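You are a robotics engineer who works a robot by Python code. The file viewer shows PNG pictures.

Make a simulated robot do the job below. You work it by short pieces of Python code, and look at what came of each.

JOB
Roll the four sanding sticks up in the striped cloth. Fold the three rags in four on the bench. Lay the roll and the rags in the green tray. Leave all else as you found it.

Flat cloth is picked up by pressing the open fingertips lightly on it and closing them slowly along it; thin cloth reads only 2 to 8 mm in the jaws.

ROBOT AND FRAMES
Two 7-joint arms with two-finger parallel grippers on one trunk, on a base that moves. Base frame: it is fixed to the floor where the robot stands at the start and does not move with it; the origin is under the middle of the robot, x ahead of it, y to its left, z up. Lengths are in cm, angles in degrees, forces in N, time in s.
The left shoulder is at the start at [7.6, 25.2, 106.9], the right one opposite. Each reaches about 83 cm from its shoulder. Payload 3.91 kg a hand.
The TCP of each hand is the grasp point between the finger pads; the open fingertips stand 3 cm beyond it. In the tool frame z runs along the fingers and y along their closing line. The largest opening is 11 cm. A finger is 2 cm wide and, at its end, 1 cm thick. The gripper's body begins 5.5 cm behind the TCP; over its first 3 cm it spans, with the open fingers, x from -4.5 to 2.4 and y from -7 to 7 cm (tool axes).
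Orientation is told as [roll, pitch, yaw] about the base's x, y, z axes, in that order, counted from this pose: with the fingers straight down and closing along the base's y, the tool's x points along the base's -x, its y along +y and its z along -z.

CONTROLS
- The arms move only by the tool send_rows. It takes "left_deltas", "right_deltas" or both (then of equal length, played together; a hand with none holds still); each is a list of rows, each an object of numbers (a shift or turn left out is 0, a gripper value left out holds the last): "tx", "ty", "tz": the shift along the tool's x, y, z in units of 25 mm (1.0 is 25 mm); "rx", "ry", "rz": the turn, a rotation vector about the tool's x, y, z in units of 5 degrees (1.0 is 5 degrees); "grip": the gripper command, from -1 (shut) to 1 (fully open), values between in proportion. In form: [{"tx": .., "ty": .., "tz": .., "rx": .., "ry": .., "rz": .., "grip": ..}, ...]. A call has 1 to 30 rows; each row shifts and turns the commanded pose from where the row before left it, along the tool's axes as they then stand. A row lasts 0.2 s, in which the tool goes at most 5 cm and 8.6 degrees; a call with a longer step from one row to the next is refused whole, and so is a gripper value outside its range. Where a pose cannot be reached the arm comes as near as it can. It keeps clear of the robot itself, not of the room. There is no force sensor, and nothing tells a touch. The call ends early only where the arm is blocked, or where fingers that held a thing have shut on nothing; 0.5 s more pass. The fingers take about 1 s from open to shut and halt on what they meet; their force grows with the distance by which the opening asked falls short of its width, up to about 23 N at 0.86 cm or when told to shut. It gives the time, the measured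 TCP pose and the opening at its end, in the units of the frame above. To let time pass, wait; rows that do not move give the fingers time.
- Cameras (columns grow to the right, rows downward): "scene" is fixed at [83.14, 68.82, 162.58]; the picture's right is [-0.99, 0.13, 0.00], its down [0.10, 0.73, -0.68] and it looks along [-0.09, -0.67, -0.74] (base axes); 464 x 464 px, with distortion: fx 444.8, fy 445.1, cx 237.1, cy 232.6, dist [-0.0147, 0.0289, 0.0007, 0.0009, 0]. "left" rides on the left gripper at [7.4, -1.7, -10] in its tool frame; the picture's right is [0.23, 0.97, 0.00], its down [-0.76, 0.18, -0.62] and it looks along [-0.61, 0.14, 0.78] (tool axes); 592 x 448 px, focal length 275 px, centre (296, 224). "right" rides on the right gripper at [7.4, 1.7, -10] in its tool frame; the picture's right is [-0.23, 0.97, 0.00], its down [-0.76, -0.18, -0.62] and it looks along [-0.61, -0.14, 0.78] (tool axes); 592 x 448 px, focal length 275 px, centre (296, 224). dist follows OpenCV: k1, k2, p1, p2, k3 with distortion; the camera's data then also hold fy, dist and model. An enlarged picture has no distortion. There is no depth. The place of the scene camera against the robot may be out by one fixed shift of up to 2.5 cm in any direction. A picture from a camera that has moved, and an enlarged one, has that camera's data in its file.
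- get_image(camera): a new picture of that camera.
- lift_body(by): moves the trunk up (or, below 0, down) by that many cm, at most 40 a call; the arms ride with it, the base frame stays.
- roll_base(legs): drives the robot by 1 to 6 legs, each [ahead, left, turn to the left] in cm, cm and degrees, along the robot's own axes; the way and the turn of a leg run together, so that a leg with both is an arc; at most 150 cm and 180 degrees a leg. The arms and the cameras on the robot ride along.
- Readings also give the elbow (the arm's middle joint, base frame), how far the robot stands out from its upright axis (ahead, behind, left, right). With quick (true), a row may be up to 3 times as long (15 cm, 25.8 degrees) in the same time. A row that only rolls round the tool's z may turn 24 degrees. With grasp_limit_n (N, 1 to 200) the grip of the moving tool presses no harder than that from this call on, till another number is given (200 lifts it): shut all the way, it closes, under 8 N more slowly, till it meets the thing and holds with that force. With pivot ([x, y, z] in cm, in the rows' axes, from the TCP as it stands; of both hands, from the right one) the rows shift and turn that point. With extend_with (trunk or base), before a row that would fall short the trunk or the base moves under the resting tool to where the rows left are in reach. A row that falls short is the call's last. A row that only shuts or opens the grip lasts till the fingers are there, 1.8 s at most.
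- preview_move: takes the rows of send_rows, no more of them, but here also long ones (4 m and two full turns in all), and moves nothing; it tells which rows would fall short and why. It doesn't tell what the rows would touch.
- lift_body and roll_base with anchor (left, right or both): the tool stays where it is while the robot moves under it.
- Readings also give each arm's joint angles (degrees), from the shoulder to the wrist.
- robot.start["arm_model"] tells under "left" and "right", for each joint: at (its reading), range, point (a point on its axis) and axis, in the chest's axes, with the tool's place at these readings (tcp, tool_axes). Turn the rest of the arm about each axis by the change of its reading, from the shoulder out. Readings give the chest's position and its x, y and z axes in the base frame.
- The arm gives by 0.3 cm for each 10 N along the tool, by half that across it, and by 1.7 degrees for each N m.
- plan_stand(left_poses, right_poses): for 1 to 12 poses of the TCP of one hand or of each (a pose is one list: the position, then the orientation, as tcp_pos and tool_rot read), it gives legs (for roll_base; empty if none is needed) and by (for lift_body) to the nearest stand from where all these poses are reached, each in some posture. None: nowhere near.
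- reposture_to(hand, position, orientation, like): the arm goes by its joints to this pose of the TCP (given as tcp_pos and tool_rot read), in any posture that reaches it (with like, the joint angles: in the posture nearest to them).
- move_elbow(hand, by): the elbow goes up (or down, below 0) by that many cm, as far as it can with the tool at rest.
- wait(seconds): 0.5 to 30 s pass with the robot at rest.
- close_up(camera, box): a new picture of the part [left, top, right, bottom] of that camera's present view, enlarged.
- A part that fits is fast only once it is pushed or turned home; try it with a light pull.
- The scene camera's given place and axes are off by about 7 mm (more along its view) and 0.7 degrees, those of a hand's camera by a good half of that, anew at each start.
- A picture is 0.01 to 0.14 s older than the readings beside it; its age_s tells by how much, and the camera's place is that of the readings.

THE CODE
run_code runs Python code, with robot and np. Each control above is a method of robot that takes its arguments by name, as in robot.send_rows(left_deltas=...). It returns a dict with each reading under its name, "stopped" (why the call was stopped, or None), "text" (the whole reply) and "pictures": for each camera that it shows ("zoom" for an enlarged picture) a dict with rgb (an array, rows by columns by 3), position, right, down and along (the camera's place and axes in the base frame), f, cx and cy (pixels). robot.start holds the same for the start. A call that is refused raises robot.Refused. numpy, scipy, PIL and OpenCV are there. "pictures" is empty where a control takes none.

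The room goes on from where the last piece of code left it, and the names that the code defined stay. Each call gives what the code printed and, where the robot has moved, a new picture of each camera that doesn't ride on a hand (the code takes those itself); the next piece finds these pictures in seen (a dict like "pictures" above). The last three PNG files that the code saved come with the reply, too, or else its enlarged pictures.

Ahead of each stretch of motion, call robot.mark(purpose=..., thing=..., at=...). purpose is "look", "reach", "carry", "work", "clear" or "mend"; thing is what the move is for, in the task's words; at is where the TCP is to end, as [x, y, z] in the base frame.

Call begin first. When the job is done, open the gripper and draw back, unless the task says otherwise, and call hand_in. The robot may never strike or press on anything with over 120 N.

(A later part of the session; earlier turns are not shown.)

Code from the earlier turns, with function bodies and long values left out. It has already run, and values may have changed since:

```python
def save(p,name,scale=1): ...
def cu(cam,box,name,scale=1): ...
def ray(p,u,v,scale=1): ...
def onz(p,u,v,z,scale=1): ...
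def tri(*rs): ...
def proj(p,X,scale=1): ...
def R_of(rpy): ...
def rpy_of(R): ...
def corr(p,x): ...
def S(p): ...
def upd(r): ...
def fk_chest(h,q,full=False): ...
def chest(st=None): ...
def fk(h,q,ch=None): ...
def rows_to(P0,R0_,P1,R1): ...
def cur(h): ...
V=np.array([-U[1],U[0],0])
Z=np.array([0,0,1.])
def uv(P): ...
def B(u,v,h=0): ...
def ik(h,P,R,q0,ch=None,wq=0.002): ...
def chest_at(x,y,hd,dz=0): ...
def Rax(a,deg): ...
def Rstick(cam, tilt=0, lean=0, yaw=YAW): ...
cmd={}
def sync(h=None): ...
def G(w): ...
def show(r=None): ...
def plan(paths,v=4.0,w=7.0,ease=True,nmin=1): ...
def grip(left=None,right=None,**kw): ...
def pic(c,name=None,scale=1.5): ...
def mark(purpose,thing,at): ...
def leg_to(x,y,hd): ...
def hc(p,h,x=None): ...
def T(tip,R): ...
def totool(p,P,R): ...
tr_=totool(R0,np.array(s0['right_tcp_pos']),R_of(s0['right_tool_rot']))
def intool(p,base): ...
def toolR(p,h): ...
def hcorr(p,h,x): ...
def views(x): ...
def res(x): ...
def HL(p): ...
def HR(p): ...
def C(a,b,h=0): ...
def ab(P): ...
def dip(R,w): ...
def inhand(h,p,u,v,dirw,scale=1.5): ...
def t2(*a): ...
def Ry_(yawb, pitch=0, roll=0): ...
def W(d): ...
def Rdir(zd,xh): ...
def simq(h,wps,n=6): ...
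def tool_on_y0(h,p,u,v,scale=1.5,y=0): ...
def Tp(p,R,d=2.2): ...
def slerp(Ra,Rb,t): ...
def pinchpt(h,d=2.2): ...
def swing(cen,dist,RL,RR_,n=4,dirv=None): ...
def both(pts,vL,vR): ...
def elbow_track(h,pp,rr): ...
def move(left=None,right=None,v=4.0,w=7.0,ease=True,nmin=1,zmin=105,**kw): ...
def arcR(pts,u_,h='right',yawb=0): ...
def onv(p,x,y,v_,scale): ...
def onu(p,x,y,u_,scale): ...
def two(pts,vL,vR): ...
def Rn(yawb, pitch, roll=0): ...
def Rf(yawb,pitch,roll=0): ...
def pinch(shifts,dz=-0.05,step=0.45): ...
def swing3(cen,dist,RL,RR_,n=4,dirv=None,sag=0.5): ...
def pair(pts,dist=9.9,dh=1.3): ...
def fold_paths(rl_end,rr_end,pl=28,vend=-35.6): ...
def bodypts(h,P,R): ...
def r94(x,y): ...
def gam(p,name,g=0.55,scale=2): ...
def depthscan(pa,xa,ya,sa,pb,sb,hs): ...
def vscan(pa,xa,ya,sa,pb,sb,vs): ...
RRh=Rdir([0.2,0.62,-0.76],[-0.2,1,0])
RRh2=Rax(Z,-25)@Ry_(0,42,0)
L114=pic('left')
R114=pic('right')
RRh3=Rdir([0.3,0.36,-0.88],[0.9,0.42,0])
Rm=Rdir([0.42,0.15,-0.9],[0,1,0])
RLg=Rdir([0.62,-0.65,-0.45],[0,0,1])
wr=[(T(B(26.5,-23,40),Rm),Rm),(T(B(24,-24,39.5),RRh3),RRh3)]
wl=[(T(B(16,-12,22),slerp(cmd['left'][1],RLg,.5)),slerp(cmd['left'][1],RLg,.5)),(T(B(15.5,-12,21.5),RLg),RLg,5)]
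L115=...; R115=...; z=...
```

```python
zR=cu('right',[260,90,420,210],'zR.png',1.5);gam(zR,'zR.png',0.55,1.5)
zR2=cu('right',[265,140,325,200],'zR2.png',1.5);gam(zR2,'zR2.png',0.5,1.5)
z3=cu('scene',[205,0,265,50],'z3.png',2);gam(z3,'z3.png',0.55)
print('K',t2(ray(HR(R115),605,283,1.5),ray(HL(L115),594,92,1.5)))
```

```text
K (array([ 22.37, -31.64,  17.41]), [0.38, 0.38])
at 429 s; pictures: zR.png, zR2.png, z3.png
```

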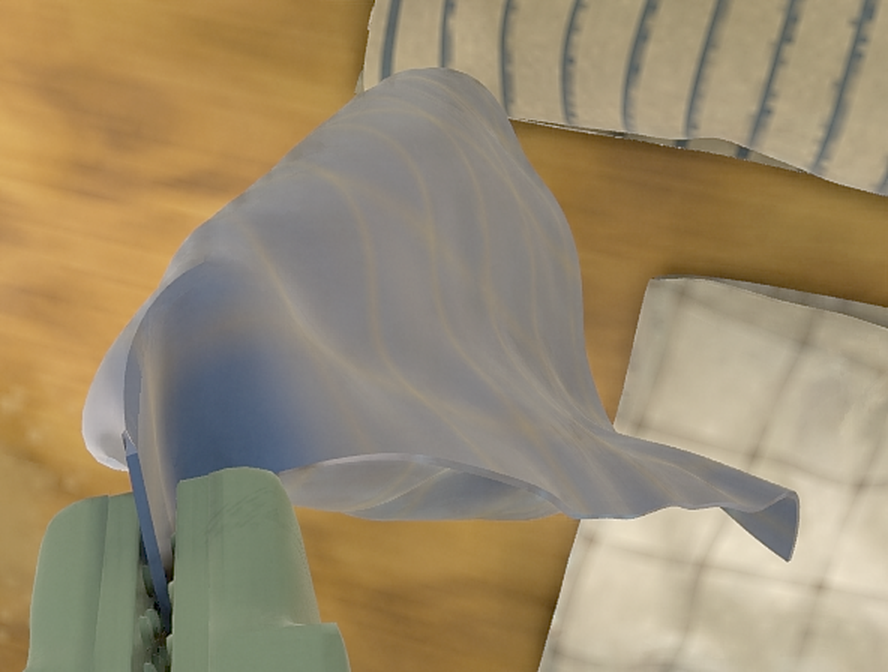

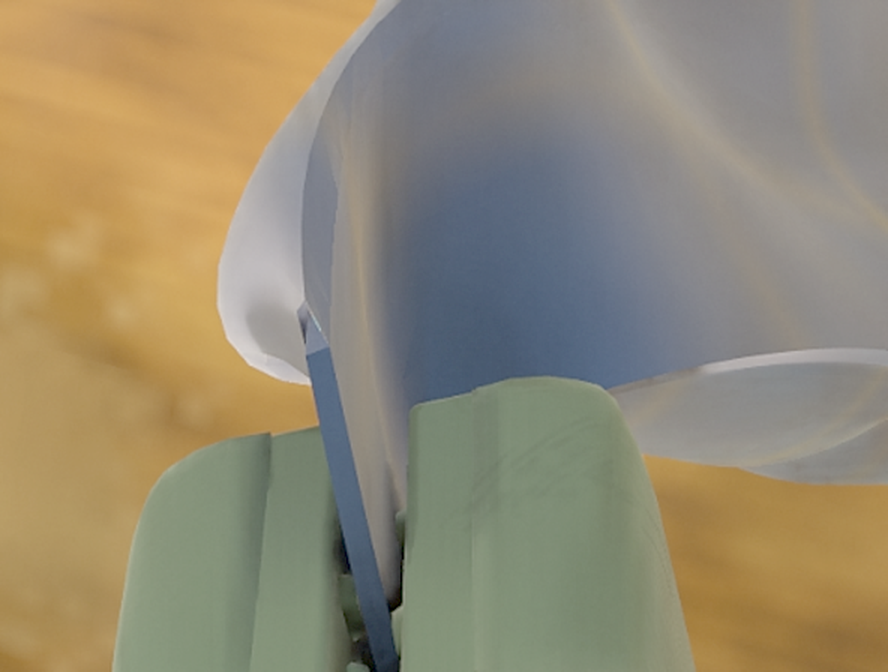

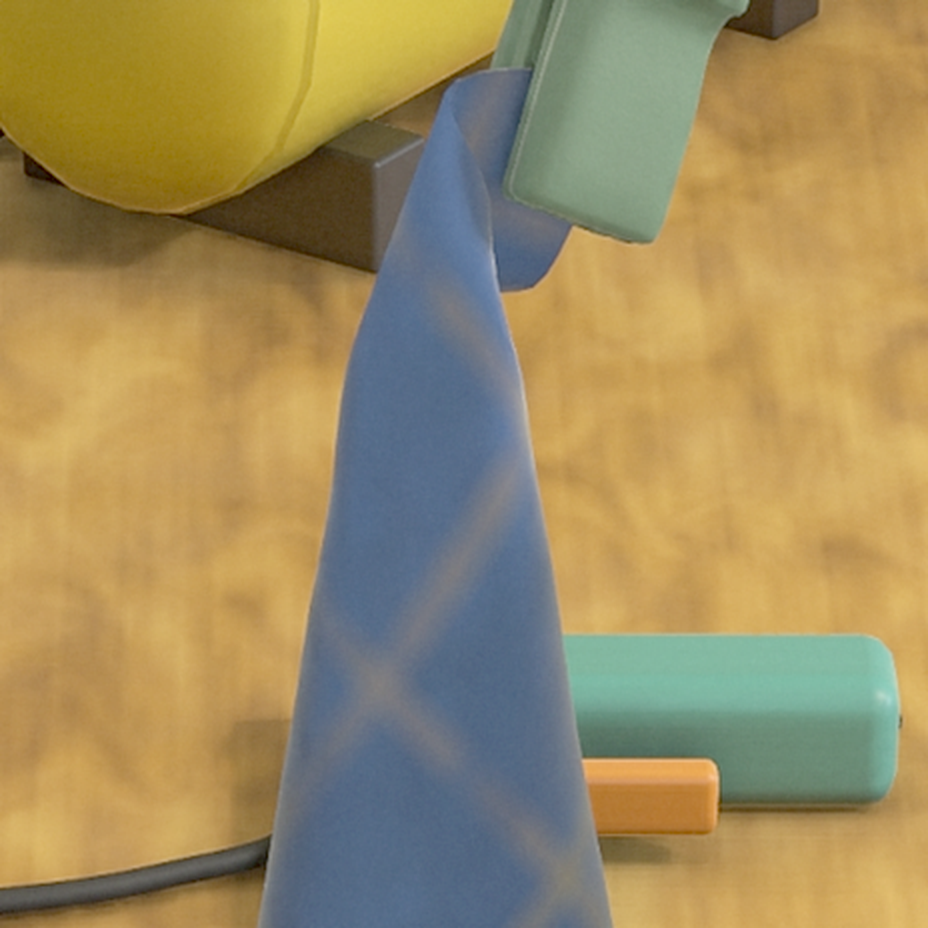

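```python
RRh4=Rstick(-1,12,36)
RLg=Rdir([0.55,-0.72,-0.42],[0,0,1])
Rm=slerp(RRh3,RRh4,.5)
wr=[(T(B(24.5,-24,40),Rm),Rm),(T(B(25,-24,40.5),RRh4),RRh4)];wl=[(T(B(15.5,-11.5,21.7),slerp(cmd['left'][1],RLg,.5)),slerp(cmd['left'][1],RLg,.5)),(T(B(16,-11,22),RLg),RLg,5)]
simq('left',wl);simq('right',wr)
if move(left=wl,right=wr,v=3,dry=True):
    mark('work','blue rag',wr[-1][0])
    move(left=wl,right=wr,v=3,w=6.5,zmin=106)
    robot.wait(seconds=1.0)
    L116=pic('left');R116=pic('right');z=cu('scene',[160,10,330,180],'z.png',2)
    gam(L116,'L116.png',0.65,1.5);gam(R116,'R116.png',0.65,1.5);gam(z,'z.png',0.65)
```

```text
left [ 134.   57.  -75.  138. -108.   50.   47.] 0.0 elb [-3. 33. 24.] wr [ 3.  4. 31.]
left [ 133.   59.  -75.  136. -103.   46.   39.] 0.0 elb [-4. 34. 24.] wr [ 4.  5. 31.]
right [160.  16. -79.  53. -59. 100.  84.] 0.0 elb [  3. -50.  40.] wr [ 21. -34.  59.]
right [160.  21. -83.  57. -51.  91. 138.] 0.0 elb [  2. -53.  39.] wr [ 21. -37.  58.]
left elbow min z 111.7 end [ 47.  34. 112.] q [ 133.   59.  -75.  136. -103.   46.   39.]
right elbow min z 127.4 end [ 43. -53. 127.] q [160.  21. -83.  57. -51.  91. 138.]
PREVIEW 19 rows: every row is in reach
left 20 rows; err [-0.02  0.04  0.1 ] 0.37 uvh [14.33 -8.8  23.36] w 4.92
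right 20 rows; err [-0.05 -0.04 -0.12] 0.52 uvh [ 24.45 -25.81  42.75] w 0.18
elbows [ 47.  34. 112.] [ 43. -53. 127.]
at 435 s; pictures: scene, L116.png, R116.png, z.png
```

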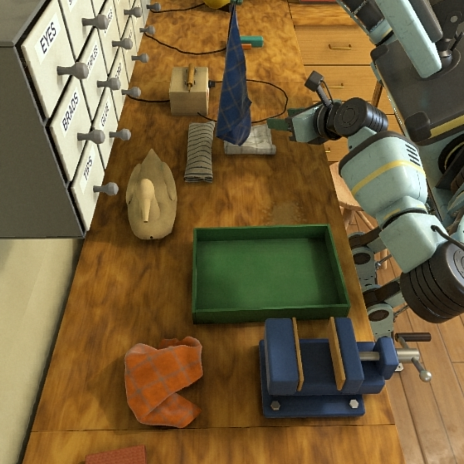

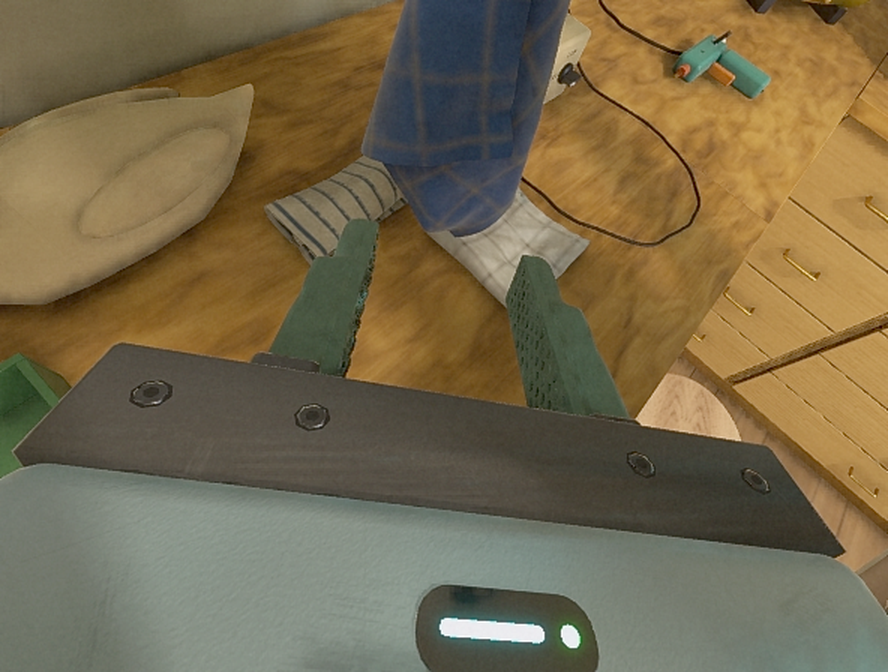

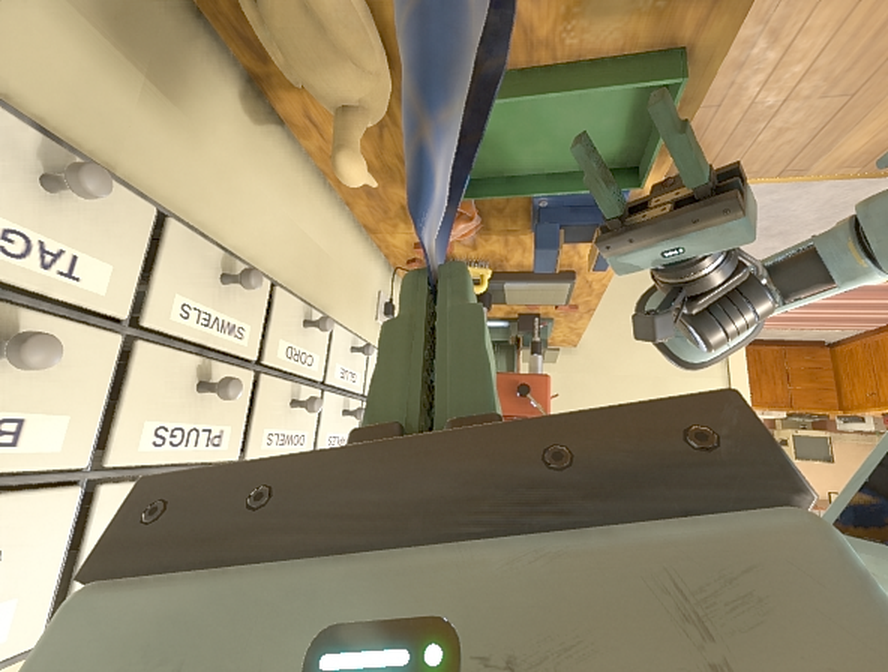

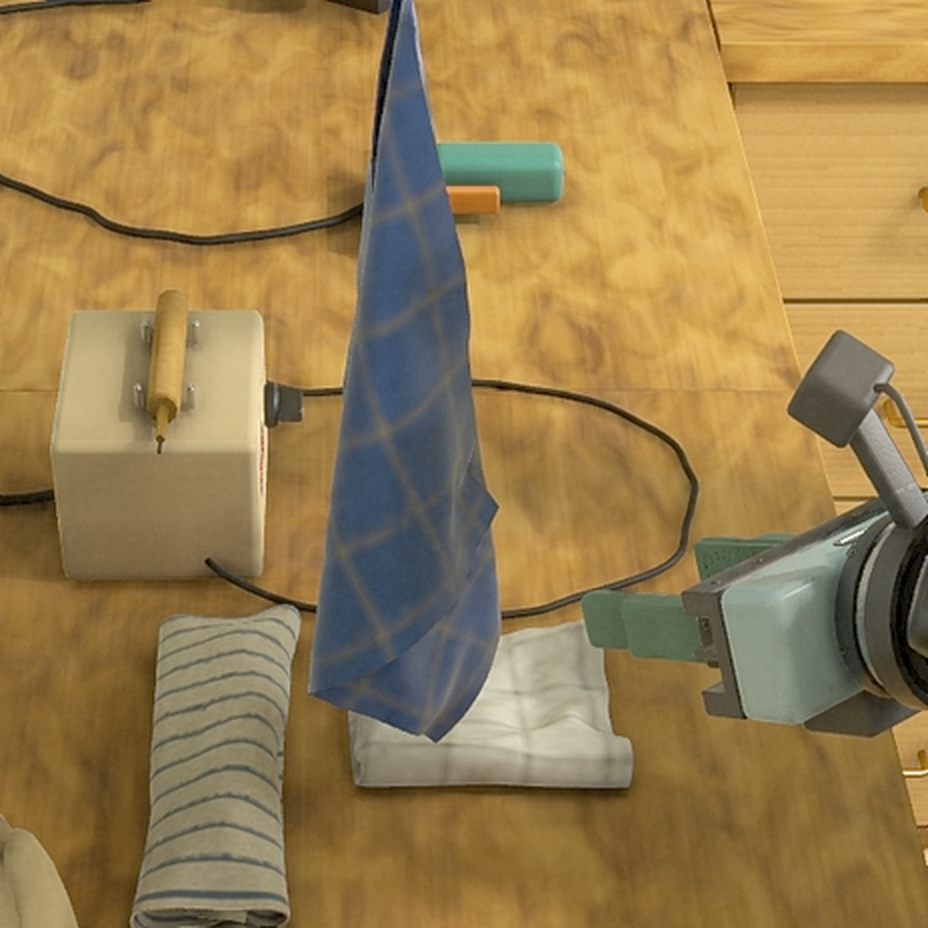

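```python
zL=cu('left',[230,10,400,170],'zL.png',1.5);gam(zL,'zL.png',0.55,1.5)
z3=cu('scene',[212,85,267,150],'z3.png',2);gam(z3,'z3.png',0.55)
print('K3',t2(ray(S(z),497,505,2),ray(HL(L116),513,155,1.5)))
print('flute',t2(ray(S(z),310,692,2),ray(HL(L116),363,153,1.5)))
print('bottom',t2(ray(S(z),437,741,2),ray(HL(L116),455,237,1.5)))
```

```text
K3 (array([ 21.05, -24.61,  16.82]), [0.49, 0.49])
flute (array([ 29.82, -19.88,  11.44]), [0.5, 0.5])
bottom (array([ 23.74, -26.34,   3.54]), [0.2, 0.2])
at 438 s; pictures: zL.png, z3.png
```

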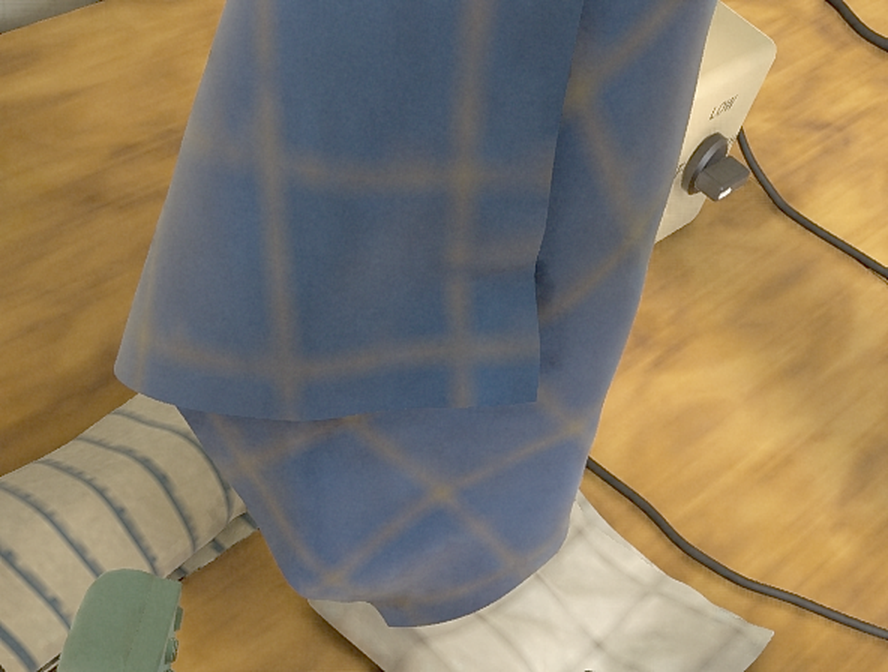

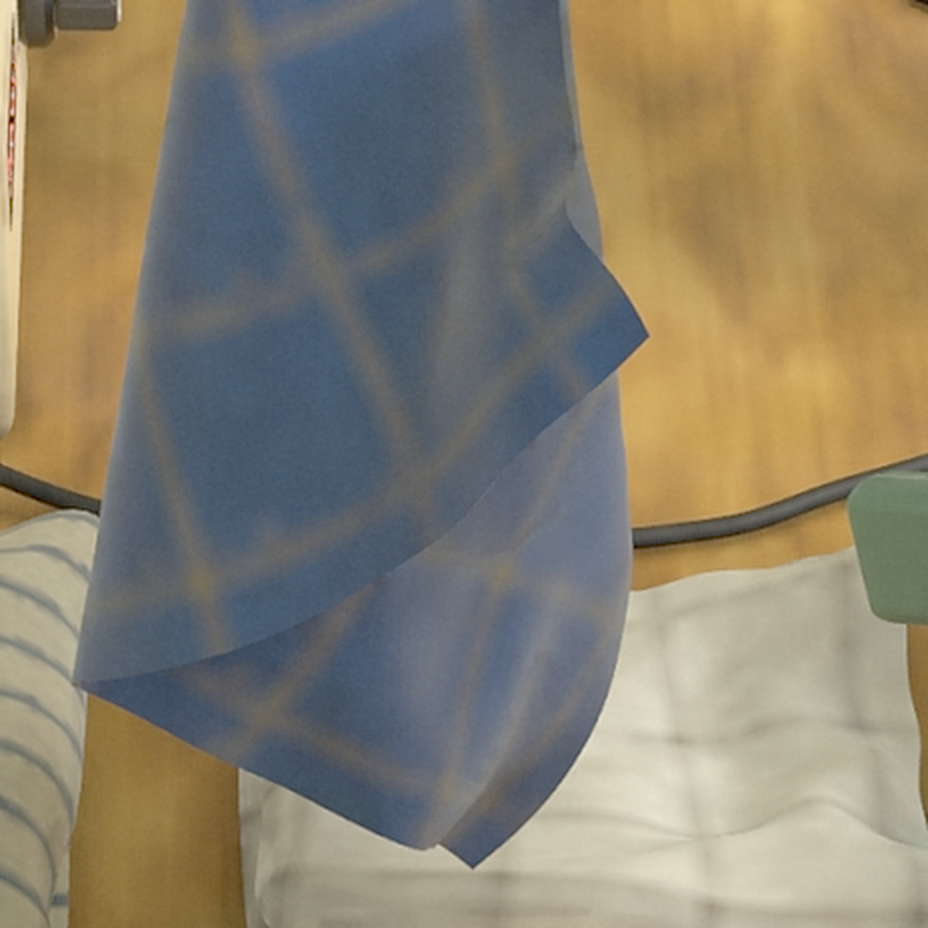

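```python
for tip,zd,xh in [((26,-22,38),(0.4,-0.05,-0.92),(-0.3,-1,0)),((26,-26,37),(0.4,-0.15,-0.9),(-0.3,-1,0)),((26,-24,37),(0.25,0.05,-0.96),(-0.3,-1,0))]:
    R_=Rdir(zd,xh);simq('right',[(T(B(*tip),R_),R_)]);move(right=[(T(B(*tip),R_),R_)],dry=True)
print([round(RRh3[:,2]@k,2) for k in(RRh3[:,0]*[1,1,0]/np.linalg.norm(RRh3[:2,0]),np.cross(Z,RRh3[:,0]))])
print([round(RRh[:,2]@k,2) for k in(RRh[:,0]*[1,1,0]/np.linalg.norm(RRh[:2,0]),np.cross(Z,RRh[:,0]))])
```

```text
right [169.   2. -96.  51. -70. 103. 155.] 0.0 elb [  0. -42.  43.] wr [ 17. -21.  58.]
right elbow min z 128.7 end [ 42. -42. 131.] q [169.   2. -96.  51. -70. 103. 155.]
PREVIEW 8 rows: every row is in reach
right [169.   7. -98.  58. -74. 105. 156.] 0.0 elb [  0. -45.  43.] wr [ 17. -23.  57.]
right elbow min z 128.5 end [ 42. -44. 131.] q [169.   7. -98.  58. -74. 105. 156.]
PREVIEW 9 rows: every row is in reach
right [167.   5. -98.  46. -61. 105. 151.] 0.0 elb [  1. -43.  43.] wr [ 20. -25.  58.]
right elbow min z 128.4 end [ 43. -43. 131.] q [167.   5. -98.  46. -61. 105. 151.]
PREVIEW 8 rows: every row is in reach
[np.float64(0.4), np.float64(0.22)]
[np.float64(0.47), np.float64(-0.39)]
at 438 s; pictures: scene
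```

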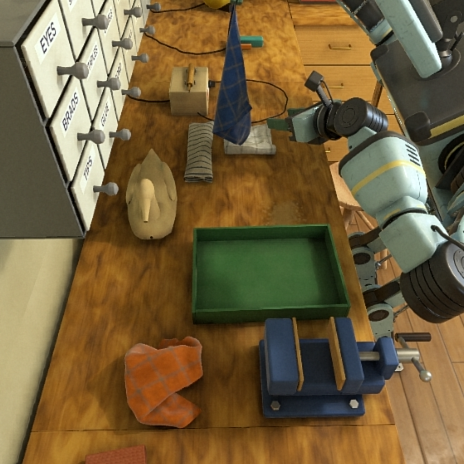

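```python
RRh5=Rdir([0.38,-0.22,-0.9],[0.15,-0.99,0])
wr=[(T(B(27.5,-21.5,38),RRh5),RRh5)]
simq('right',wr)
if move(right=wr,dry=True):
    mark('work','blue rag',wr[-1][0])
    move(right=wr,v=3,w=6.5,zmin=106)
    robot.wait(seconds=1.0)
    L117=pic('left');R117=pic('right');z=cu('scene',[160,20,330,190],'z.png',2)
    gam(L117,'L117.png',0.65,1.5);gam(R117,'R117.png',0.65,1.5);gam(z,'z.png',0.65)
```

```text
right [ 168.  -10. -103.   33.  -73.  109.  122.] 0.0 elb [ -0. -35.  42.] wr [ 19. -17.  58.]
right elbow min z 128.6 end [ 43. -35. 130.] q [ 168.  -10. -104.   33.  -73.  109.  122.]
PREVIEW 10 rows: every row is in reach
right 10 rows; err [-0.03  0.02 -0.08] 0.18 uvh [ 26.33 -20.82  40.62] w 0.18
elbows [ 47.  34. 112.] [ 43. -35. 130.]
at 442 s; pictures: scene, L117.png, R117.png, z.png
```

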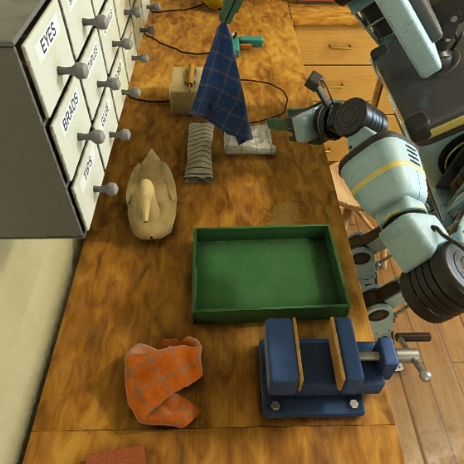

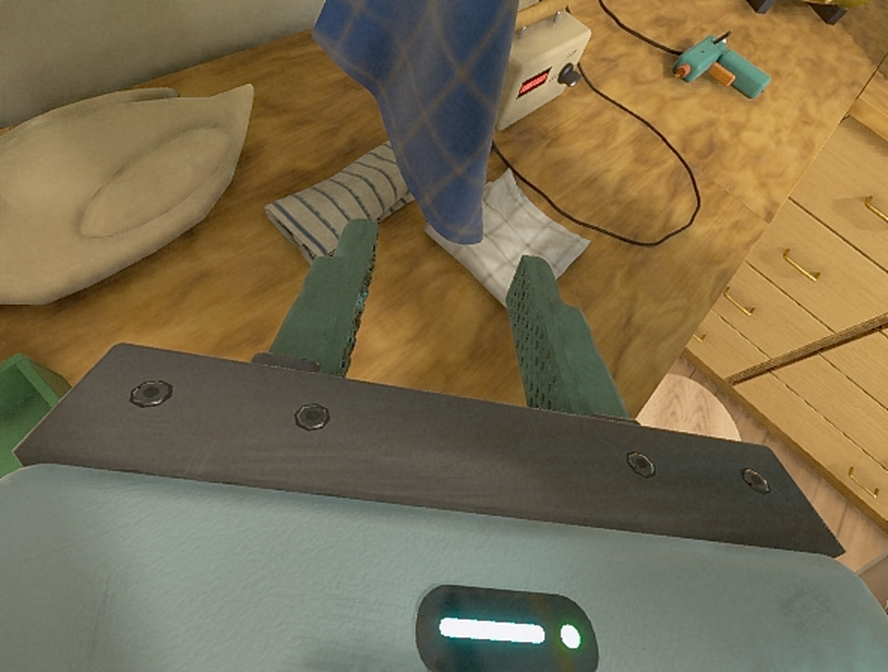

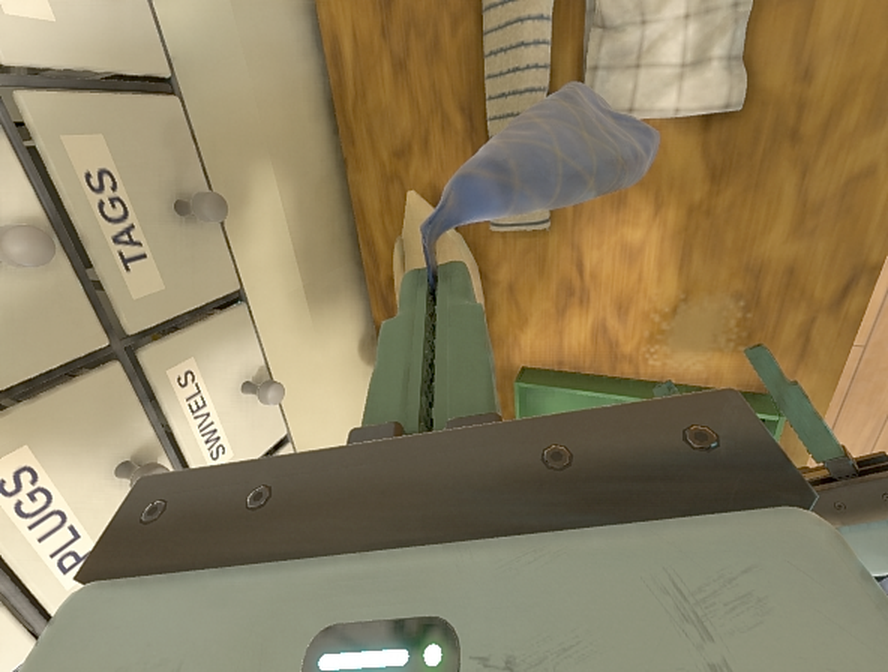

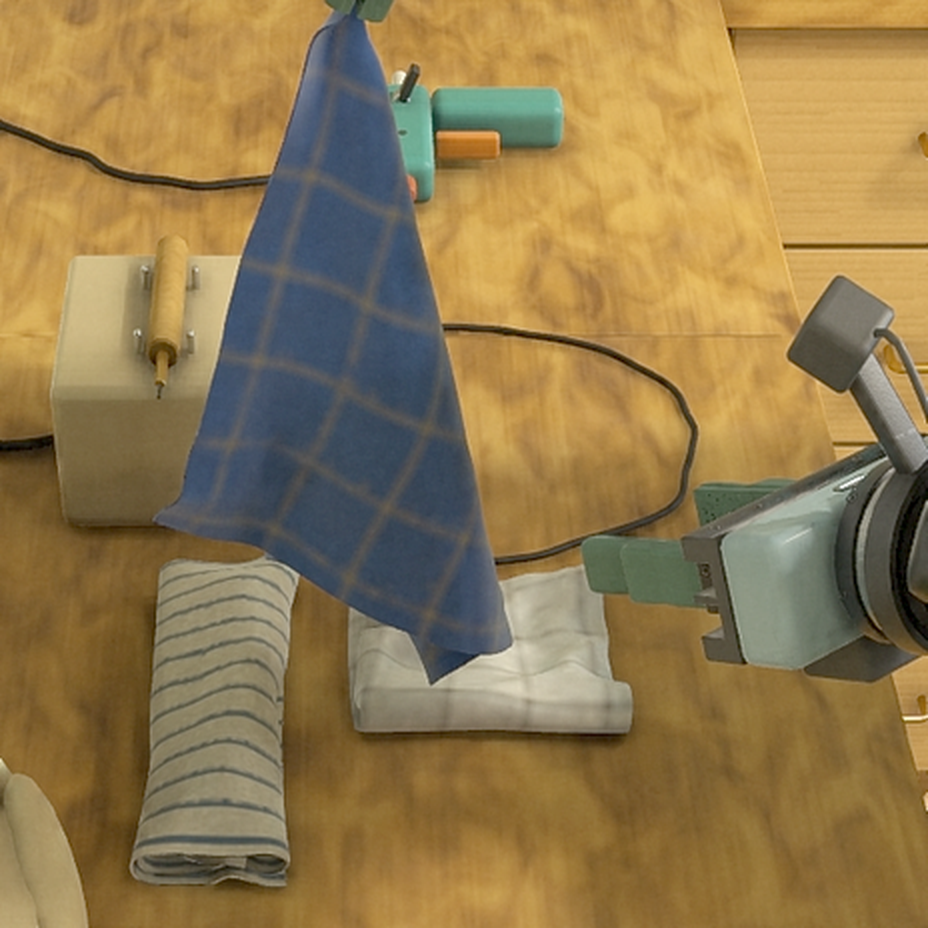

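```python
X,e=tri(ray(S(z),153,519,2),ray(HL(L117),313,35,1.5));print('K3',uv(X),e)
P0=pinchpt('right',3);P1=B(24,-23,41);Q=Rax(Z,108)
K3p=P1+Q@(X-P0);print('pred',uv(K3p))
wr=[]
for t in (0.25,0.5,0.75,1):
    R_=Rax(Z,108*t)@RRh5;wr.append((T(P0+(P1-P0)*min(1,t*1.3),R_),R_))
RLg=Rdir([0.35,-0.85,-0.42],[0,0,1]);zg=RLg[:,2]
tl=K3p+2*Z-8*zg;t0=pinchpt('left',3)
wl=[(T(t0+(tl-t0)*t,slerp(cmd['left'][1],RLg,t)),slerp(cmd['left'][1],RLg,t),4.5) for t in (0.25,0.5,0.75,1)]
print(uv(tl));simq('left',wl[-1:]);simq('right',wr);move(left=wl,right=wr,v=3,dry=True)
```

```text
K3 [ 36.31 -21.17  16.22] [0.03, 0.03]
pred [ 20.96 -14.72  19.22]
[18.19 -8.   24.55]
left [126.  61. -67. 121. -68.  46.  -5.] 0.0 elb [-5. 34. 22.] wr [11. 11. 34.]
right [169.   3. -94.  52. -72. 102. 107.] 0.0 elb [  0. -43.  43.] wr [ 17. -21.  59.]
right [167.  11. -87.  58. -69.  99.  84.] 0.0 elb [  1. -47.  43.] wr [ 16. -26.  60.]
right [163.  13. -80.  54. -65. 101.  57.] 0.0 elb [  2. -48.  41.] wr [ 18. -30.  61.]
right [160.   9. -75.  41. -61. 108.  27.] 0.0 elb [  3. -46.  40.] wr [ 22. -32.  61.]
left elbow min z 109.9 end [ 46.  35. 110.] q [126.  61. -67. 121. -68.  46.  -5.]
right elbow min z 128.4 end [ 45. -46. 128.] q [160.   9. -75.  41. -61. 109.  27.]
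PREVIEW 18 rows: every row is in reach
at 445 s; pictures: scene
```

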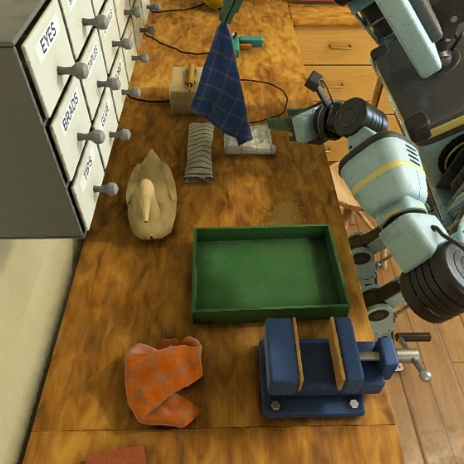

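```python
mark('reach','blue rag',wl[-1][0])
move(left=wl,right=wr,v=3,w=6,zmin=106)
robot.wait(seconds=1.0)
L118=pic('left');R118=pic('right');z=cu('scene',[170,20,330,180],'z.png',2)
gam(L118,'L118.png',0.65,1.5);gam(R118,'R118.png',0.65,1.5);gam(z,'z.png',0.65)
print(proj(HL(L118),K3p,1.5),proj(HR(R118),K3p,1.5),proj(S(z),K3p,2))
```

```text
left 21 rows; err [0.01 0.08 0.03] 0.4 uvh [17.15 -5.39 25.82] w 4.62
right 21 rows; err [-0.01 -0.07 -0.17] 0.33 uvh [ 23.73 -24.35  43.53] w 0.18
elbows [ 46.  35. 110.] [ 45. -46. 128.]
Traceback (most recent call last):
  File "code205", line 6, in <module>
    print(proj(HL(L118),K3p,1.5),proj(HR(R118),K3p,1.5),proj(S(z),K3p,2))
               ~~^^^^^^
  File "code20", line 3, in HL
    def HL(p): return hcorr(p,'left',CH['left'])
                      ~~~~~^^^^^^^^^^^^^^^^^^^^^
  File "code19", line 6, in hcorr
    Rt=toolR(p,h);return corr(p,np.r_[Rt@x[:3],Rt@x[3:6]])
  File "code19", line 4, in toolR
    A=np.c_[p['right'],p['down'],p['along']];Bm=np.c_[b['right'],b['down'],b['along']];return A@np.linalg.inv(Bm)
                                                      ~^^^^^^^^^
IndexError: only integers, slices (`:`), ellipsis (`...`), numpy.newaxis (`None`) and integer or boolean arrays are valid indices
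at 452 s; pictures: scene, L118.png, R118.png, z.png
```

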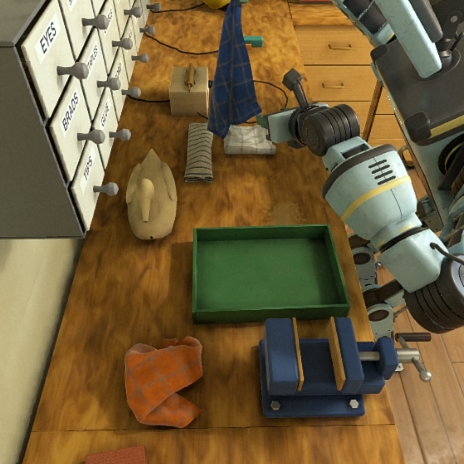

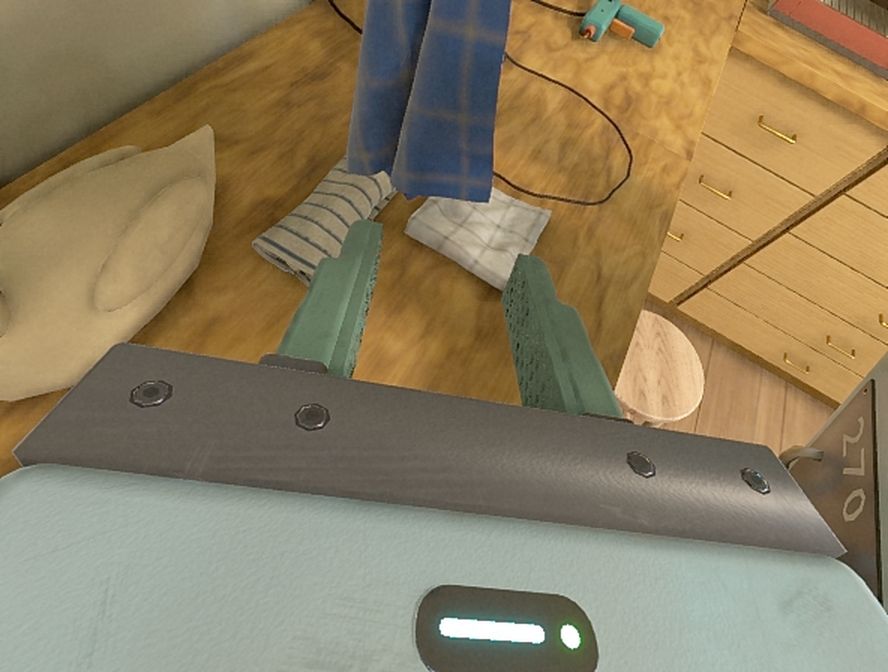

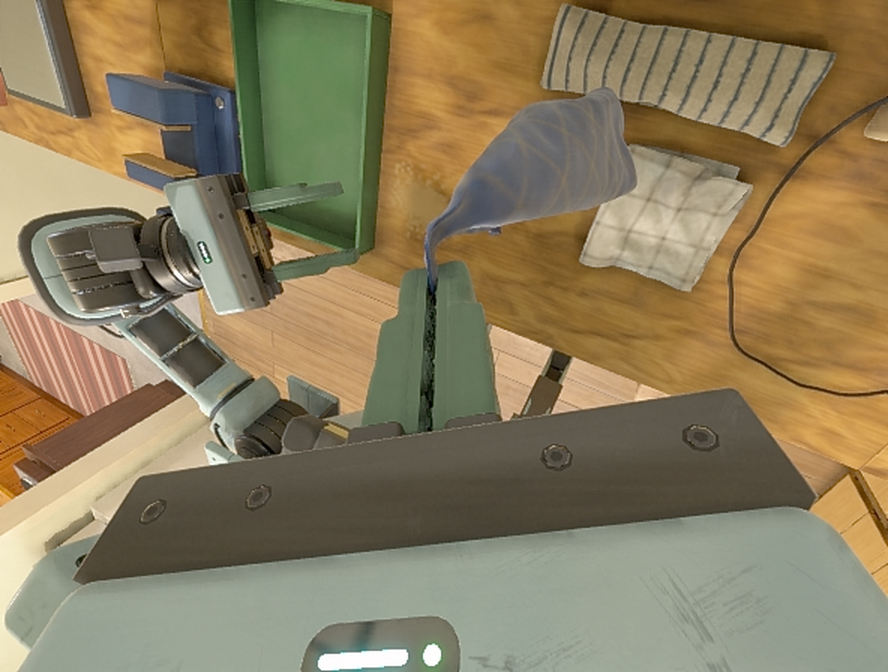

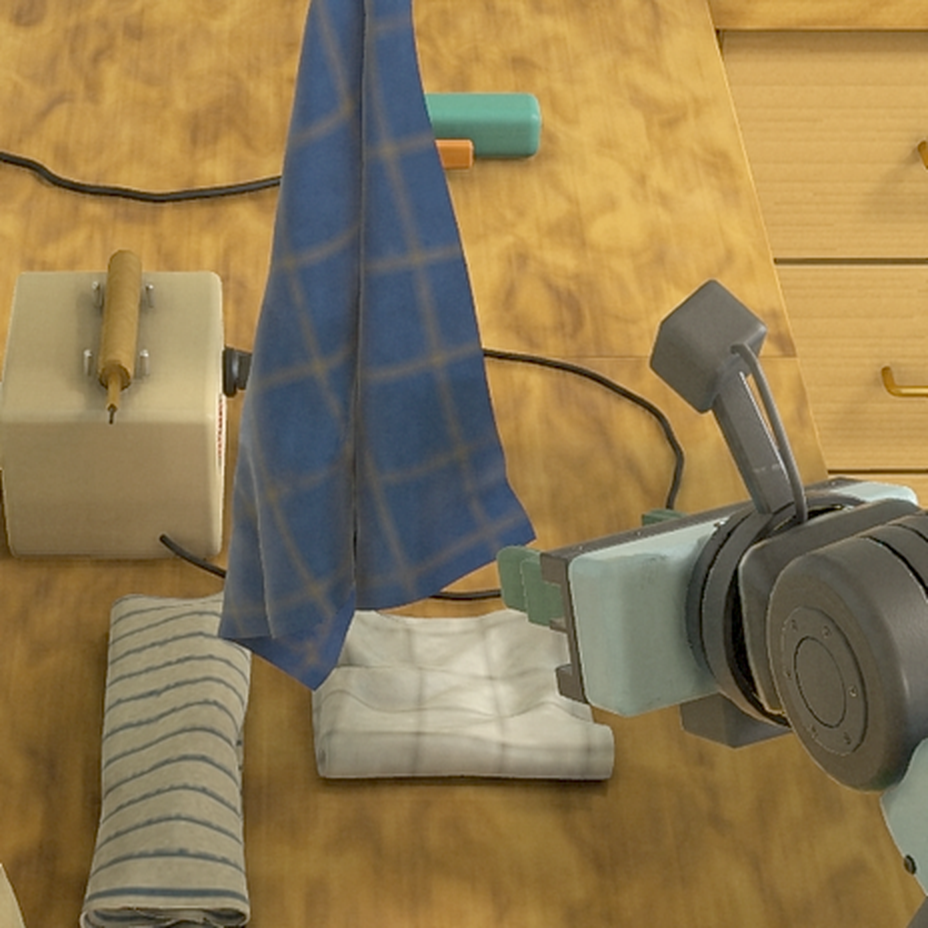

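```python
Rl=cur('left')[1]
TL_={k:Rl.T@np.array(L118[k]) for k in('right','down','along')};print(TL_,tr_);TR_=dict(tr_)
def toolR(p,h):
    b=TL_ if h=='left' else TR_
    A=np.c_[p['right'],p['down'],p['along']];Bm=np.c_[b['right'],b['down'],b['along']];return A@np.linalg.inv(Bm)
print('K3',t2(ray(S(z),535,538,2),ray(HL(L118),489,202,1.5),ray(HR(R118),500,232,1.5)))
print('K3',t2(ray(S(z),535,538,2),ray(HL(L118),489,202,1.5)))
print('flute',t2(ray(S(z),357,607,2),ray(HL(L118),391,182,1.5)))
print('K2',t2(ray(S(z),219,637,2),ray(HL(L118),347,170,1.5)))
zL=cu('left',[230,40,370,160],'zL.png',1.5);gam(zL,'zL.png',0.55,1.5)
zR=cu('right',[270,110,370,190],'zR.png',1.5);gam(zR,'zR.png',0.55,1.5)
```

```text
{'right': array([ 0.23,  0.97, -0.  ]), 'down': array([-0.76,  0.18, -0.62]), 'along': array([-0.61,  0.14,  0.78])} {'position': array([  7.33,   1.65, -10.06]), 'right': array([-0.23,  0.97, -0.  ]), 'down': array([-0.76, -0.18, -0.62]), 'along': array([-0.61, -0.14,  0.78]), 'f': 275.3, 'cx': 296.0, 'cy': 224.0, 'age_s': 0.027, 'rgb': array([[[136,  89,  46],
        [137,  91,  47],
        [138,  92,  48],
        ...,
        [132,  87,  43],
        [132,  86,  43],
        [131,  86,  42]],

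       [[140,  93,  49],
        [140,  94,  50],
        [142,  95,  51],
        ...,
        [136,  91,  46],
        [136,  90,  46],
        [139,  93,  48]],

       [[143,  96,  52],
        [143,  97,  53],
        [145,  99,  54],
        ...,
        [139,  94,  48],
        [139,  93,  48],
        [139,  94,  48]],

       ...,

       [[227, 213, 190],
        [224, 210, 186],
        [232, 218, 191],
        ...,
        [ 78,  87,  75],
        [ 79,  87,  75],
        [ 78,  86,  74]],

       [[221, 209, 186],
        [221, 208, 183],
        [232, 218, 191],
        ...,
        [ 78,  86,  74],
        [ 78,  86,  74],
        [ 77,  86,  73]],

       [[237, 226, 202],
        [237, 225, 199],
        [203, 189, 161],
        ...,
        [ 78,  85,  74],
        [ 79,  86,  74],
        [ 78,  85,  74]]], shape=(448, 592, 3), dtype=uint8)}
K3 (array([ 19.17, -19.28,  17.64]), [0.38, 0.22, 0.22])
K3 (array([ 19.04, -17.53,  19.01]), [0.03, 0.03])
flute (array([ 26.03, -18.79,  15.05]), [0.0, 0.0])
K2 (array([ 31.61, -21.7 ,  11.17]), [0.44, 0.44])
at 453 s; pictures: zL.png, zR.png
```

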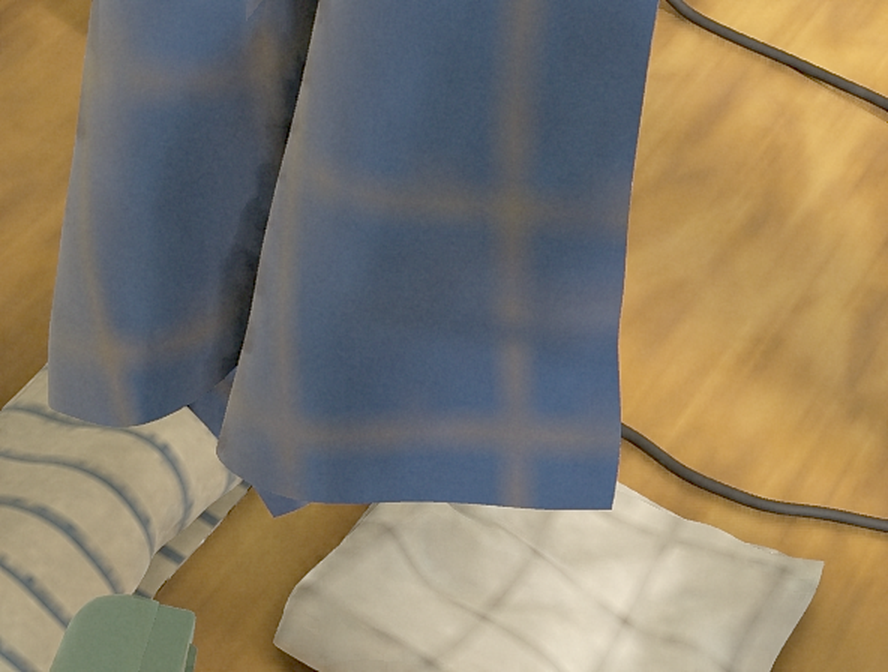

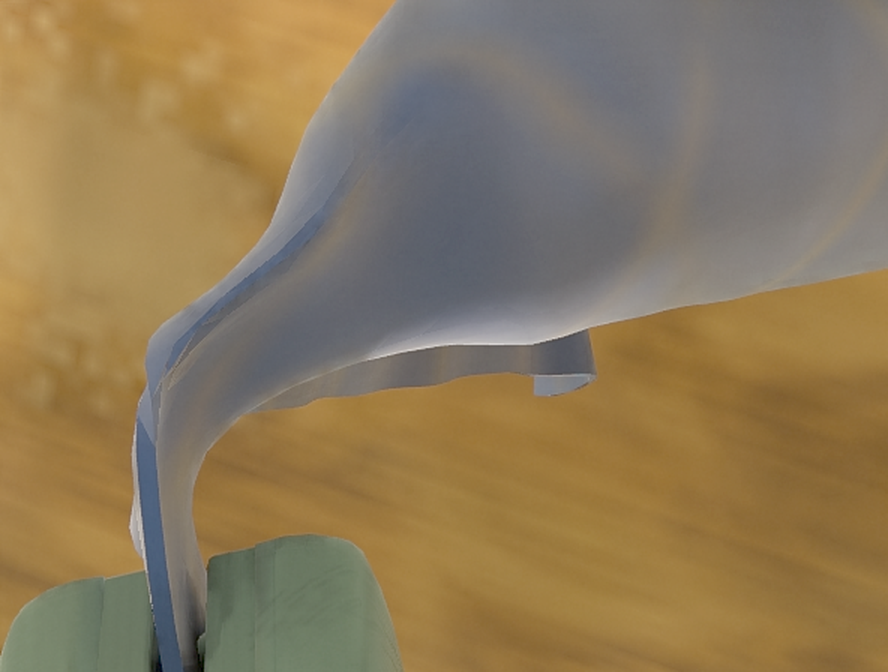

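```python
print(t2(ray(S(z),535,538,2),ray(HL(zL),612,509,1.5),ray(HR(zR),535,395,1.5)))
RLg=Rdir([0.88,-0.3,-0.36],[0.2,-0.2,1]);zg=RLg[:,2]
tg=B(21.7,-18.7,19.8)
Rm=slerp(cmd['left'][1],RLg,.6)
wl=[(T(B(15,-13,23.3),Rm),Rm,4.6),(T(tg-6*zg,RLg),RLg,4.6),(T(tg,RLg),RLg,4.4)]
simq('left',wl)
if move(left=wl,v=2,dry=True):
    mark('reach','blue rag',wl[-1][0])
    move(left=wl,v=2,zmin=106)
    L119=pic('left');gam(L119,'L119.png',0.65,1.5)
    zR=cu('right',[250,100,390,210],'zR.png',1.5);gam(zR,'zR.png',0.55,1.5)
```

```text
(array([ 19.01, -19.2 ,  18.  ]), [0.11, 0.06, 0.08])
left [ 135.   48.  -72.  142. -122.   67.   63.] 0.0 elb [ 0. 30. 26.] wr [-1. -1. 32.]
left [ 139.   26.  -80.  139. -135.   94.   85.] 0.0 elb [ 6. 19. 29.] wr [ -3. -10.  30.]
left [ 135.   25.  -85.  130. -142.   86.   81.] 0.0 elb [ 7. 18. 27.] wr [  2. -12.  28.]
left elbow min z 110.9 end [ 57.  17. 114.] q [ 134.   25.  -83.  130. -143.   87.   80.]
PREVIEW 12 rows: every row is in reach
left 12 rows; err [0.06 0.1  0.12] 0.49 uvh [ 19.1  -17.69  21.  ] w 4.33
elbows [ 56.  18. 117.] [ 45. -46. 128.]
at 457 s; pictures: scene, L119.png, zR.png
```

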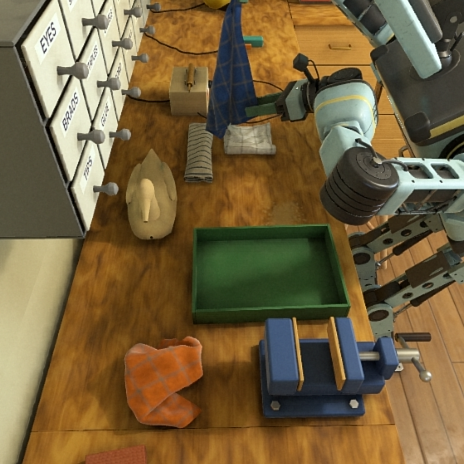

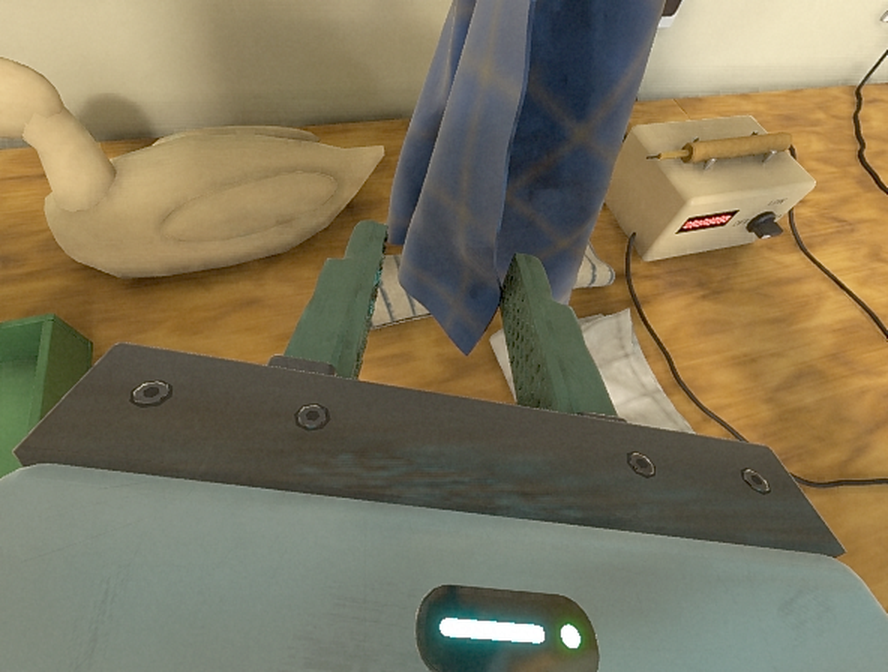

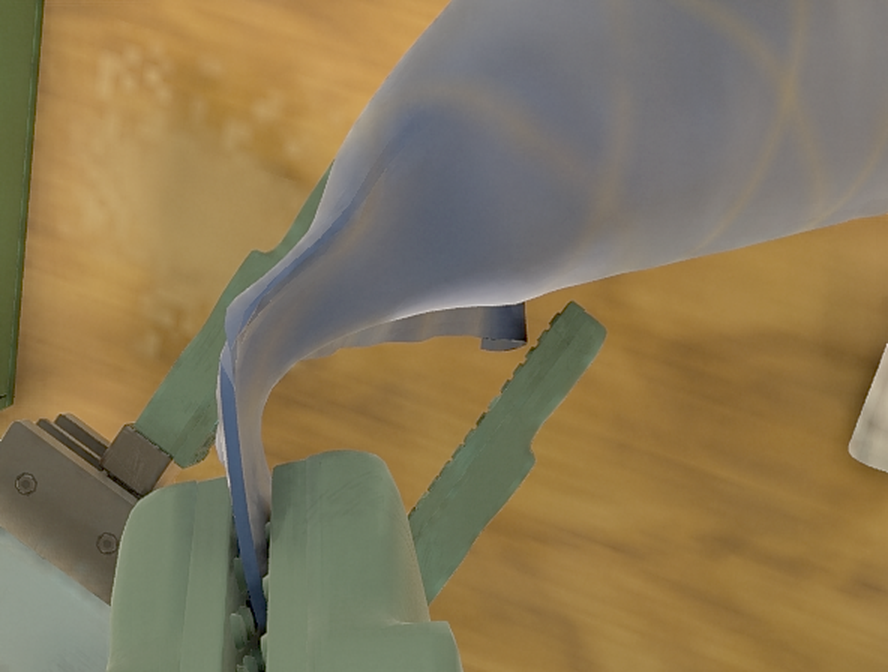

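```python
X,e=tri(ray(HL(L119),467,355,1.5),ray(HR(zR),482,349,1.5));P,R=cur('left');print(uv(X),e,'tool',R.T@(X-P))
X2,e=tri(ray(HL(L119),499,290,1.5),ray(HR(zR),526,345,1.5));print(uv(X2),e,'tool',R.T@(X2-P))
X3,e=tri(ray(HL(L119),399,284,1.5),ray(S(z),357,607,2));print(uv(X3),e,'tool',R.T@(X3-P))
```

```text
[ 18.86 -18.65  18.11] [0.06, 0.06] tool [-2.54  1.28  1.13]
[ 19.99 -19.95  20.1 ] [0.06, 0.06] tool [-0.06  1.87  1.79]
[ 25.52 -18.03  14.94] [0.74, 0.74] tool [-3.58 -1.36  7.96]
at 457 s; pictures: none, as the robot has not moved
```

```python
P,R=cmd['left']
move(left=[(P+R@np.array([-0.7,0.9,1.3]),R,3.6)],v=1,zmin=106)
grip(left=0)
L120=pic('left');gam(L120,'L120.png',0.65,1.5)
print(np.linalg.norm(pinchpt('left',3)-pinchpt('right',3)))
RLs=Rstick(-1,6,-14);RRs=Rstick(-1,5,52)
wl,wr=swing3(B(16,-11,29),21.3,RLs,RRs,sag=0.8)
simq('left',wl);simq('right',wr);move(left=wl,right=wr,v=2.5,w=6,dry=True)
```

```text
left 4 rows; err [0.1  0.05 0.16] 0.56 uvh [ 19.76 -18.8   19.82] w 3.74
elbows [ 56.  16. 116.] [ 45. -46. 128.]
grip 0.18 0.18 None
22.7141892915182
left [ 143.   40.  -85.  130. -117.   68.   55.] 0.0 elb [ 2. 26. 29.] wr [ 5. -5. 32.]
left [147.  48. -81. 122. -88.  70.  18.] 0.0 elb [-1. 30. 30.] wr [ 7.  1. 38.]
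left [149.  47. -77. 108. -69.  86.  -9.] 0.0 elb [-2. 29. 31.] wr [11.  5. 45.]
left [153.  41. -76.  93. -60. 105. -28.] 0.0 elb [-0. 27. 33.] wr [14.  5. 50.]
right [157.  17. -75.  53. -53. 104.  59.] 0.0 elb [  4. -50.  38.] wr [ 22. -35.  58.]
right [153.  27. -77.  69. -45.  93.  90.] 0.0 elb [  4. -56.  36.] wr [ 21. -38.  54.]
right [151.  36. -81.  86. -42.  77. 120.] 0.0 elb [  2. -61.  33.] wr [ 19. -39.  48.]
right [152.  43. -87. 103. -43.  58. 150.] 0.0 elb [  0. -64.  32.] wr [ 15. -39.  42.]
left elbow min z 116.4 end [ 50.  26. 121.] q [152.  41. -75.  93. -60. 106. -27.]
right elbow min z 120.6 end [ 40. -64. 121.] q [153.  43. -88. 103. -42.  58. 150.]
PREVIEW 22 rows: every row is in reach
at 462 s; pictures: scene, L120.png
```

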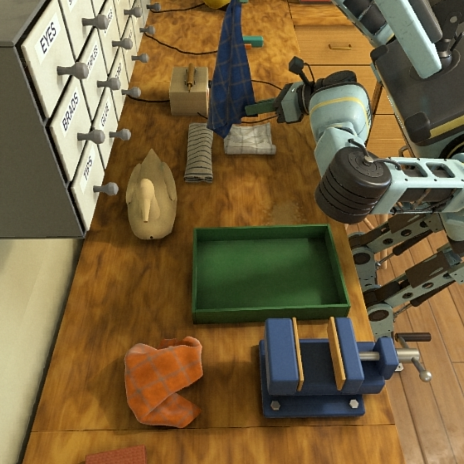

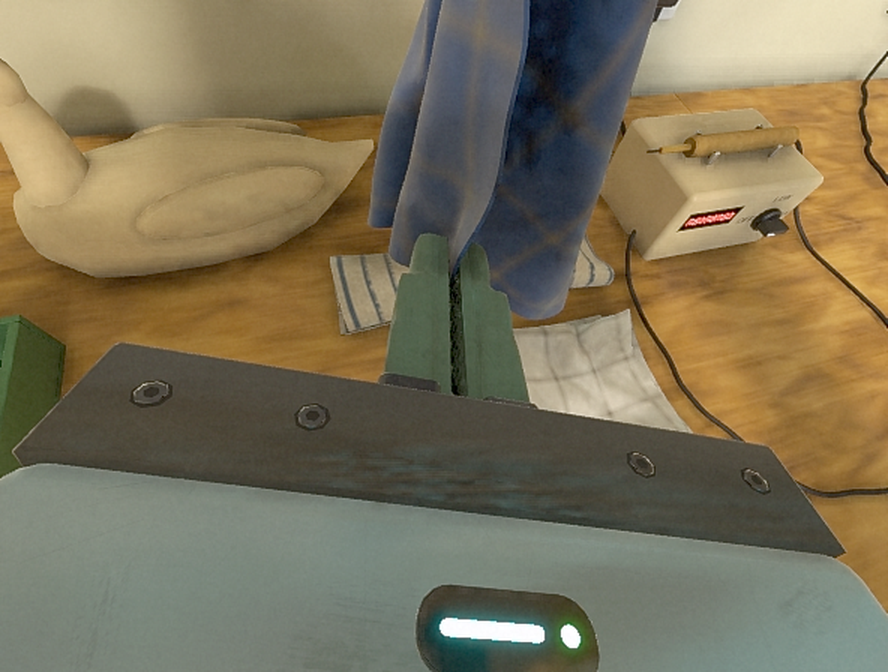

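```python
dv=V-0.06*Z;dv/=np.linalg.norm(dv)
wl,wr=swing3(B(15,-11,29),22.0,RLs,RRs,sag=0.9,dirv=dv)
if move(left=wl,right=wr,v=2.5,w=6,dry=True):
    mark('work','blue rag',wl[-1][0])
    move(left=wl,right=wr,v=2.5,w=6,zmin=106)
    robot.wait(seconds=0.8)
    L121=pic('left');R121=pic('right');z=cu('scene',[200,50,370,220],'z.png',2)
    gam(L121,'L121.png',0.65,1.5);gam(R121,'R121.png',0.65,1.5);gam(z,'z.png',0.65)
```

```text
left elbow min z 116.4 end [ 50.  27. 121.] q [151.  43. -74.  97. -60. 106. -26.]
right elbow min z 120.9 end [ 39. -64. 121.] q [154.  44. -88. 105. -42.  58. 151.]
PREVIEW 22 rows: every row is in reach
left 22 rows; err [-0.05  0.11  0.01] 0.68 uvh [14.63  0.81 31.25] w 0.18
right 22 rows; err [-0.03  0.04 -0.17] 0.47 uvh [ 14.8  -24.31  31.33] w 0.18
elbows [ 49.  28. 122.] [ 39. -64. 120.]
at 467 s; pictures: scene, L121.png, R121.png, z.png
```

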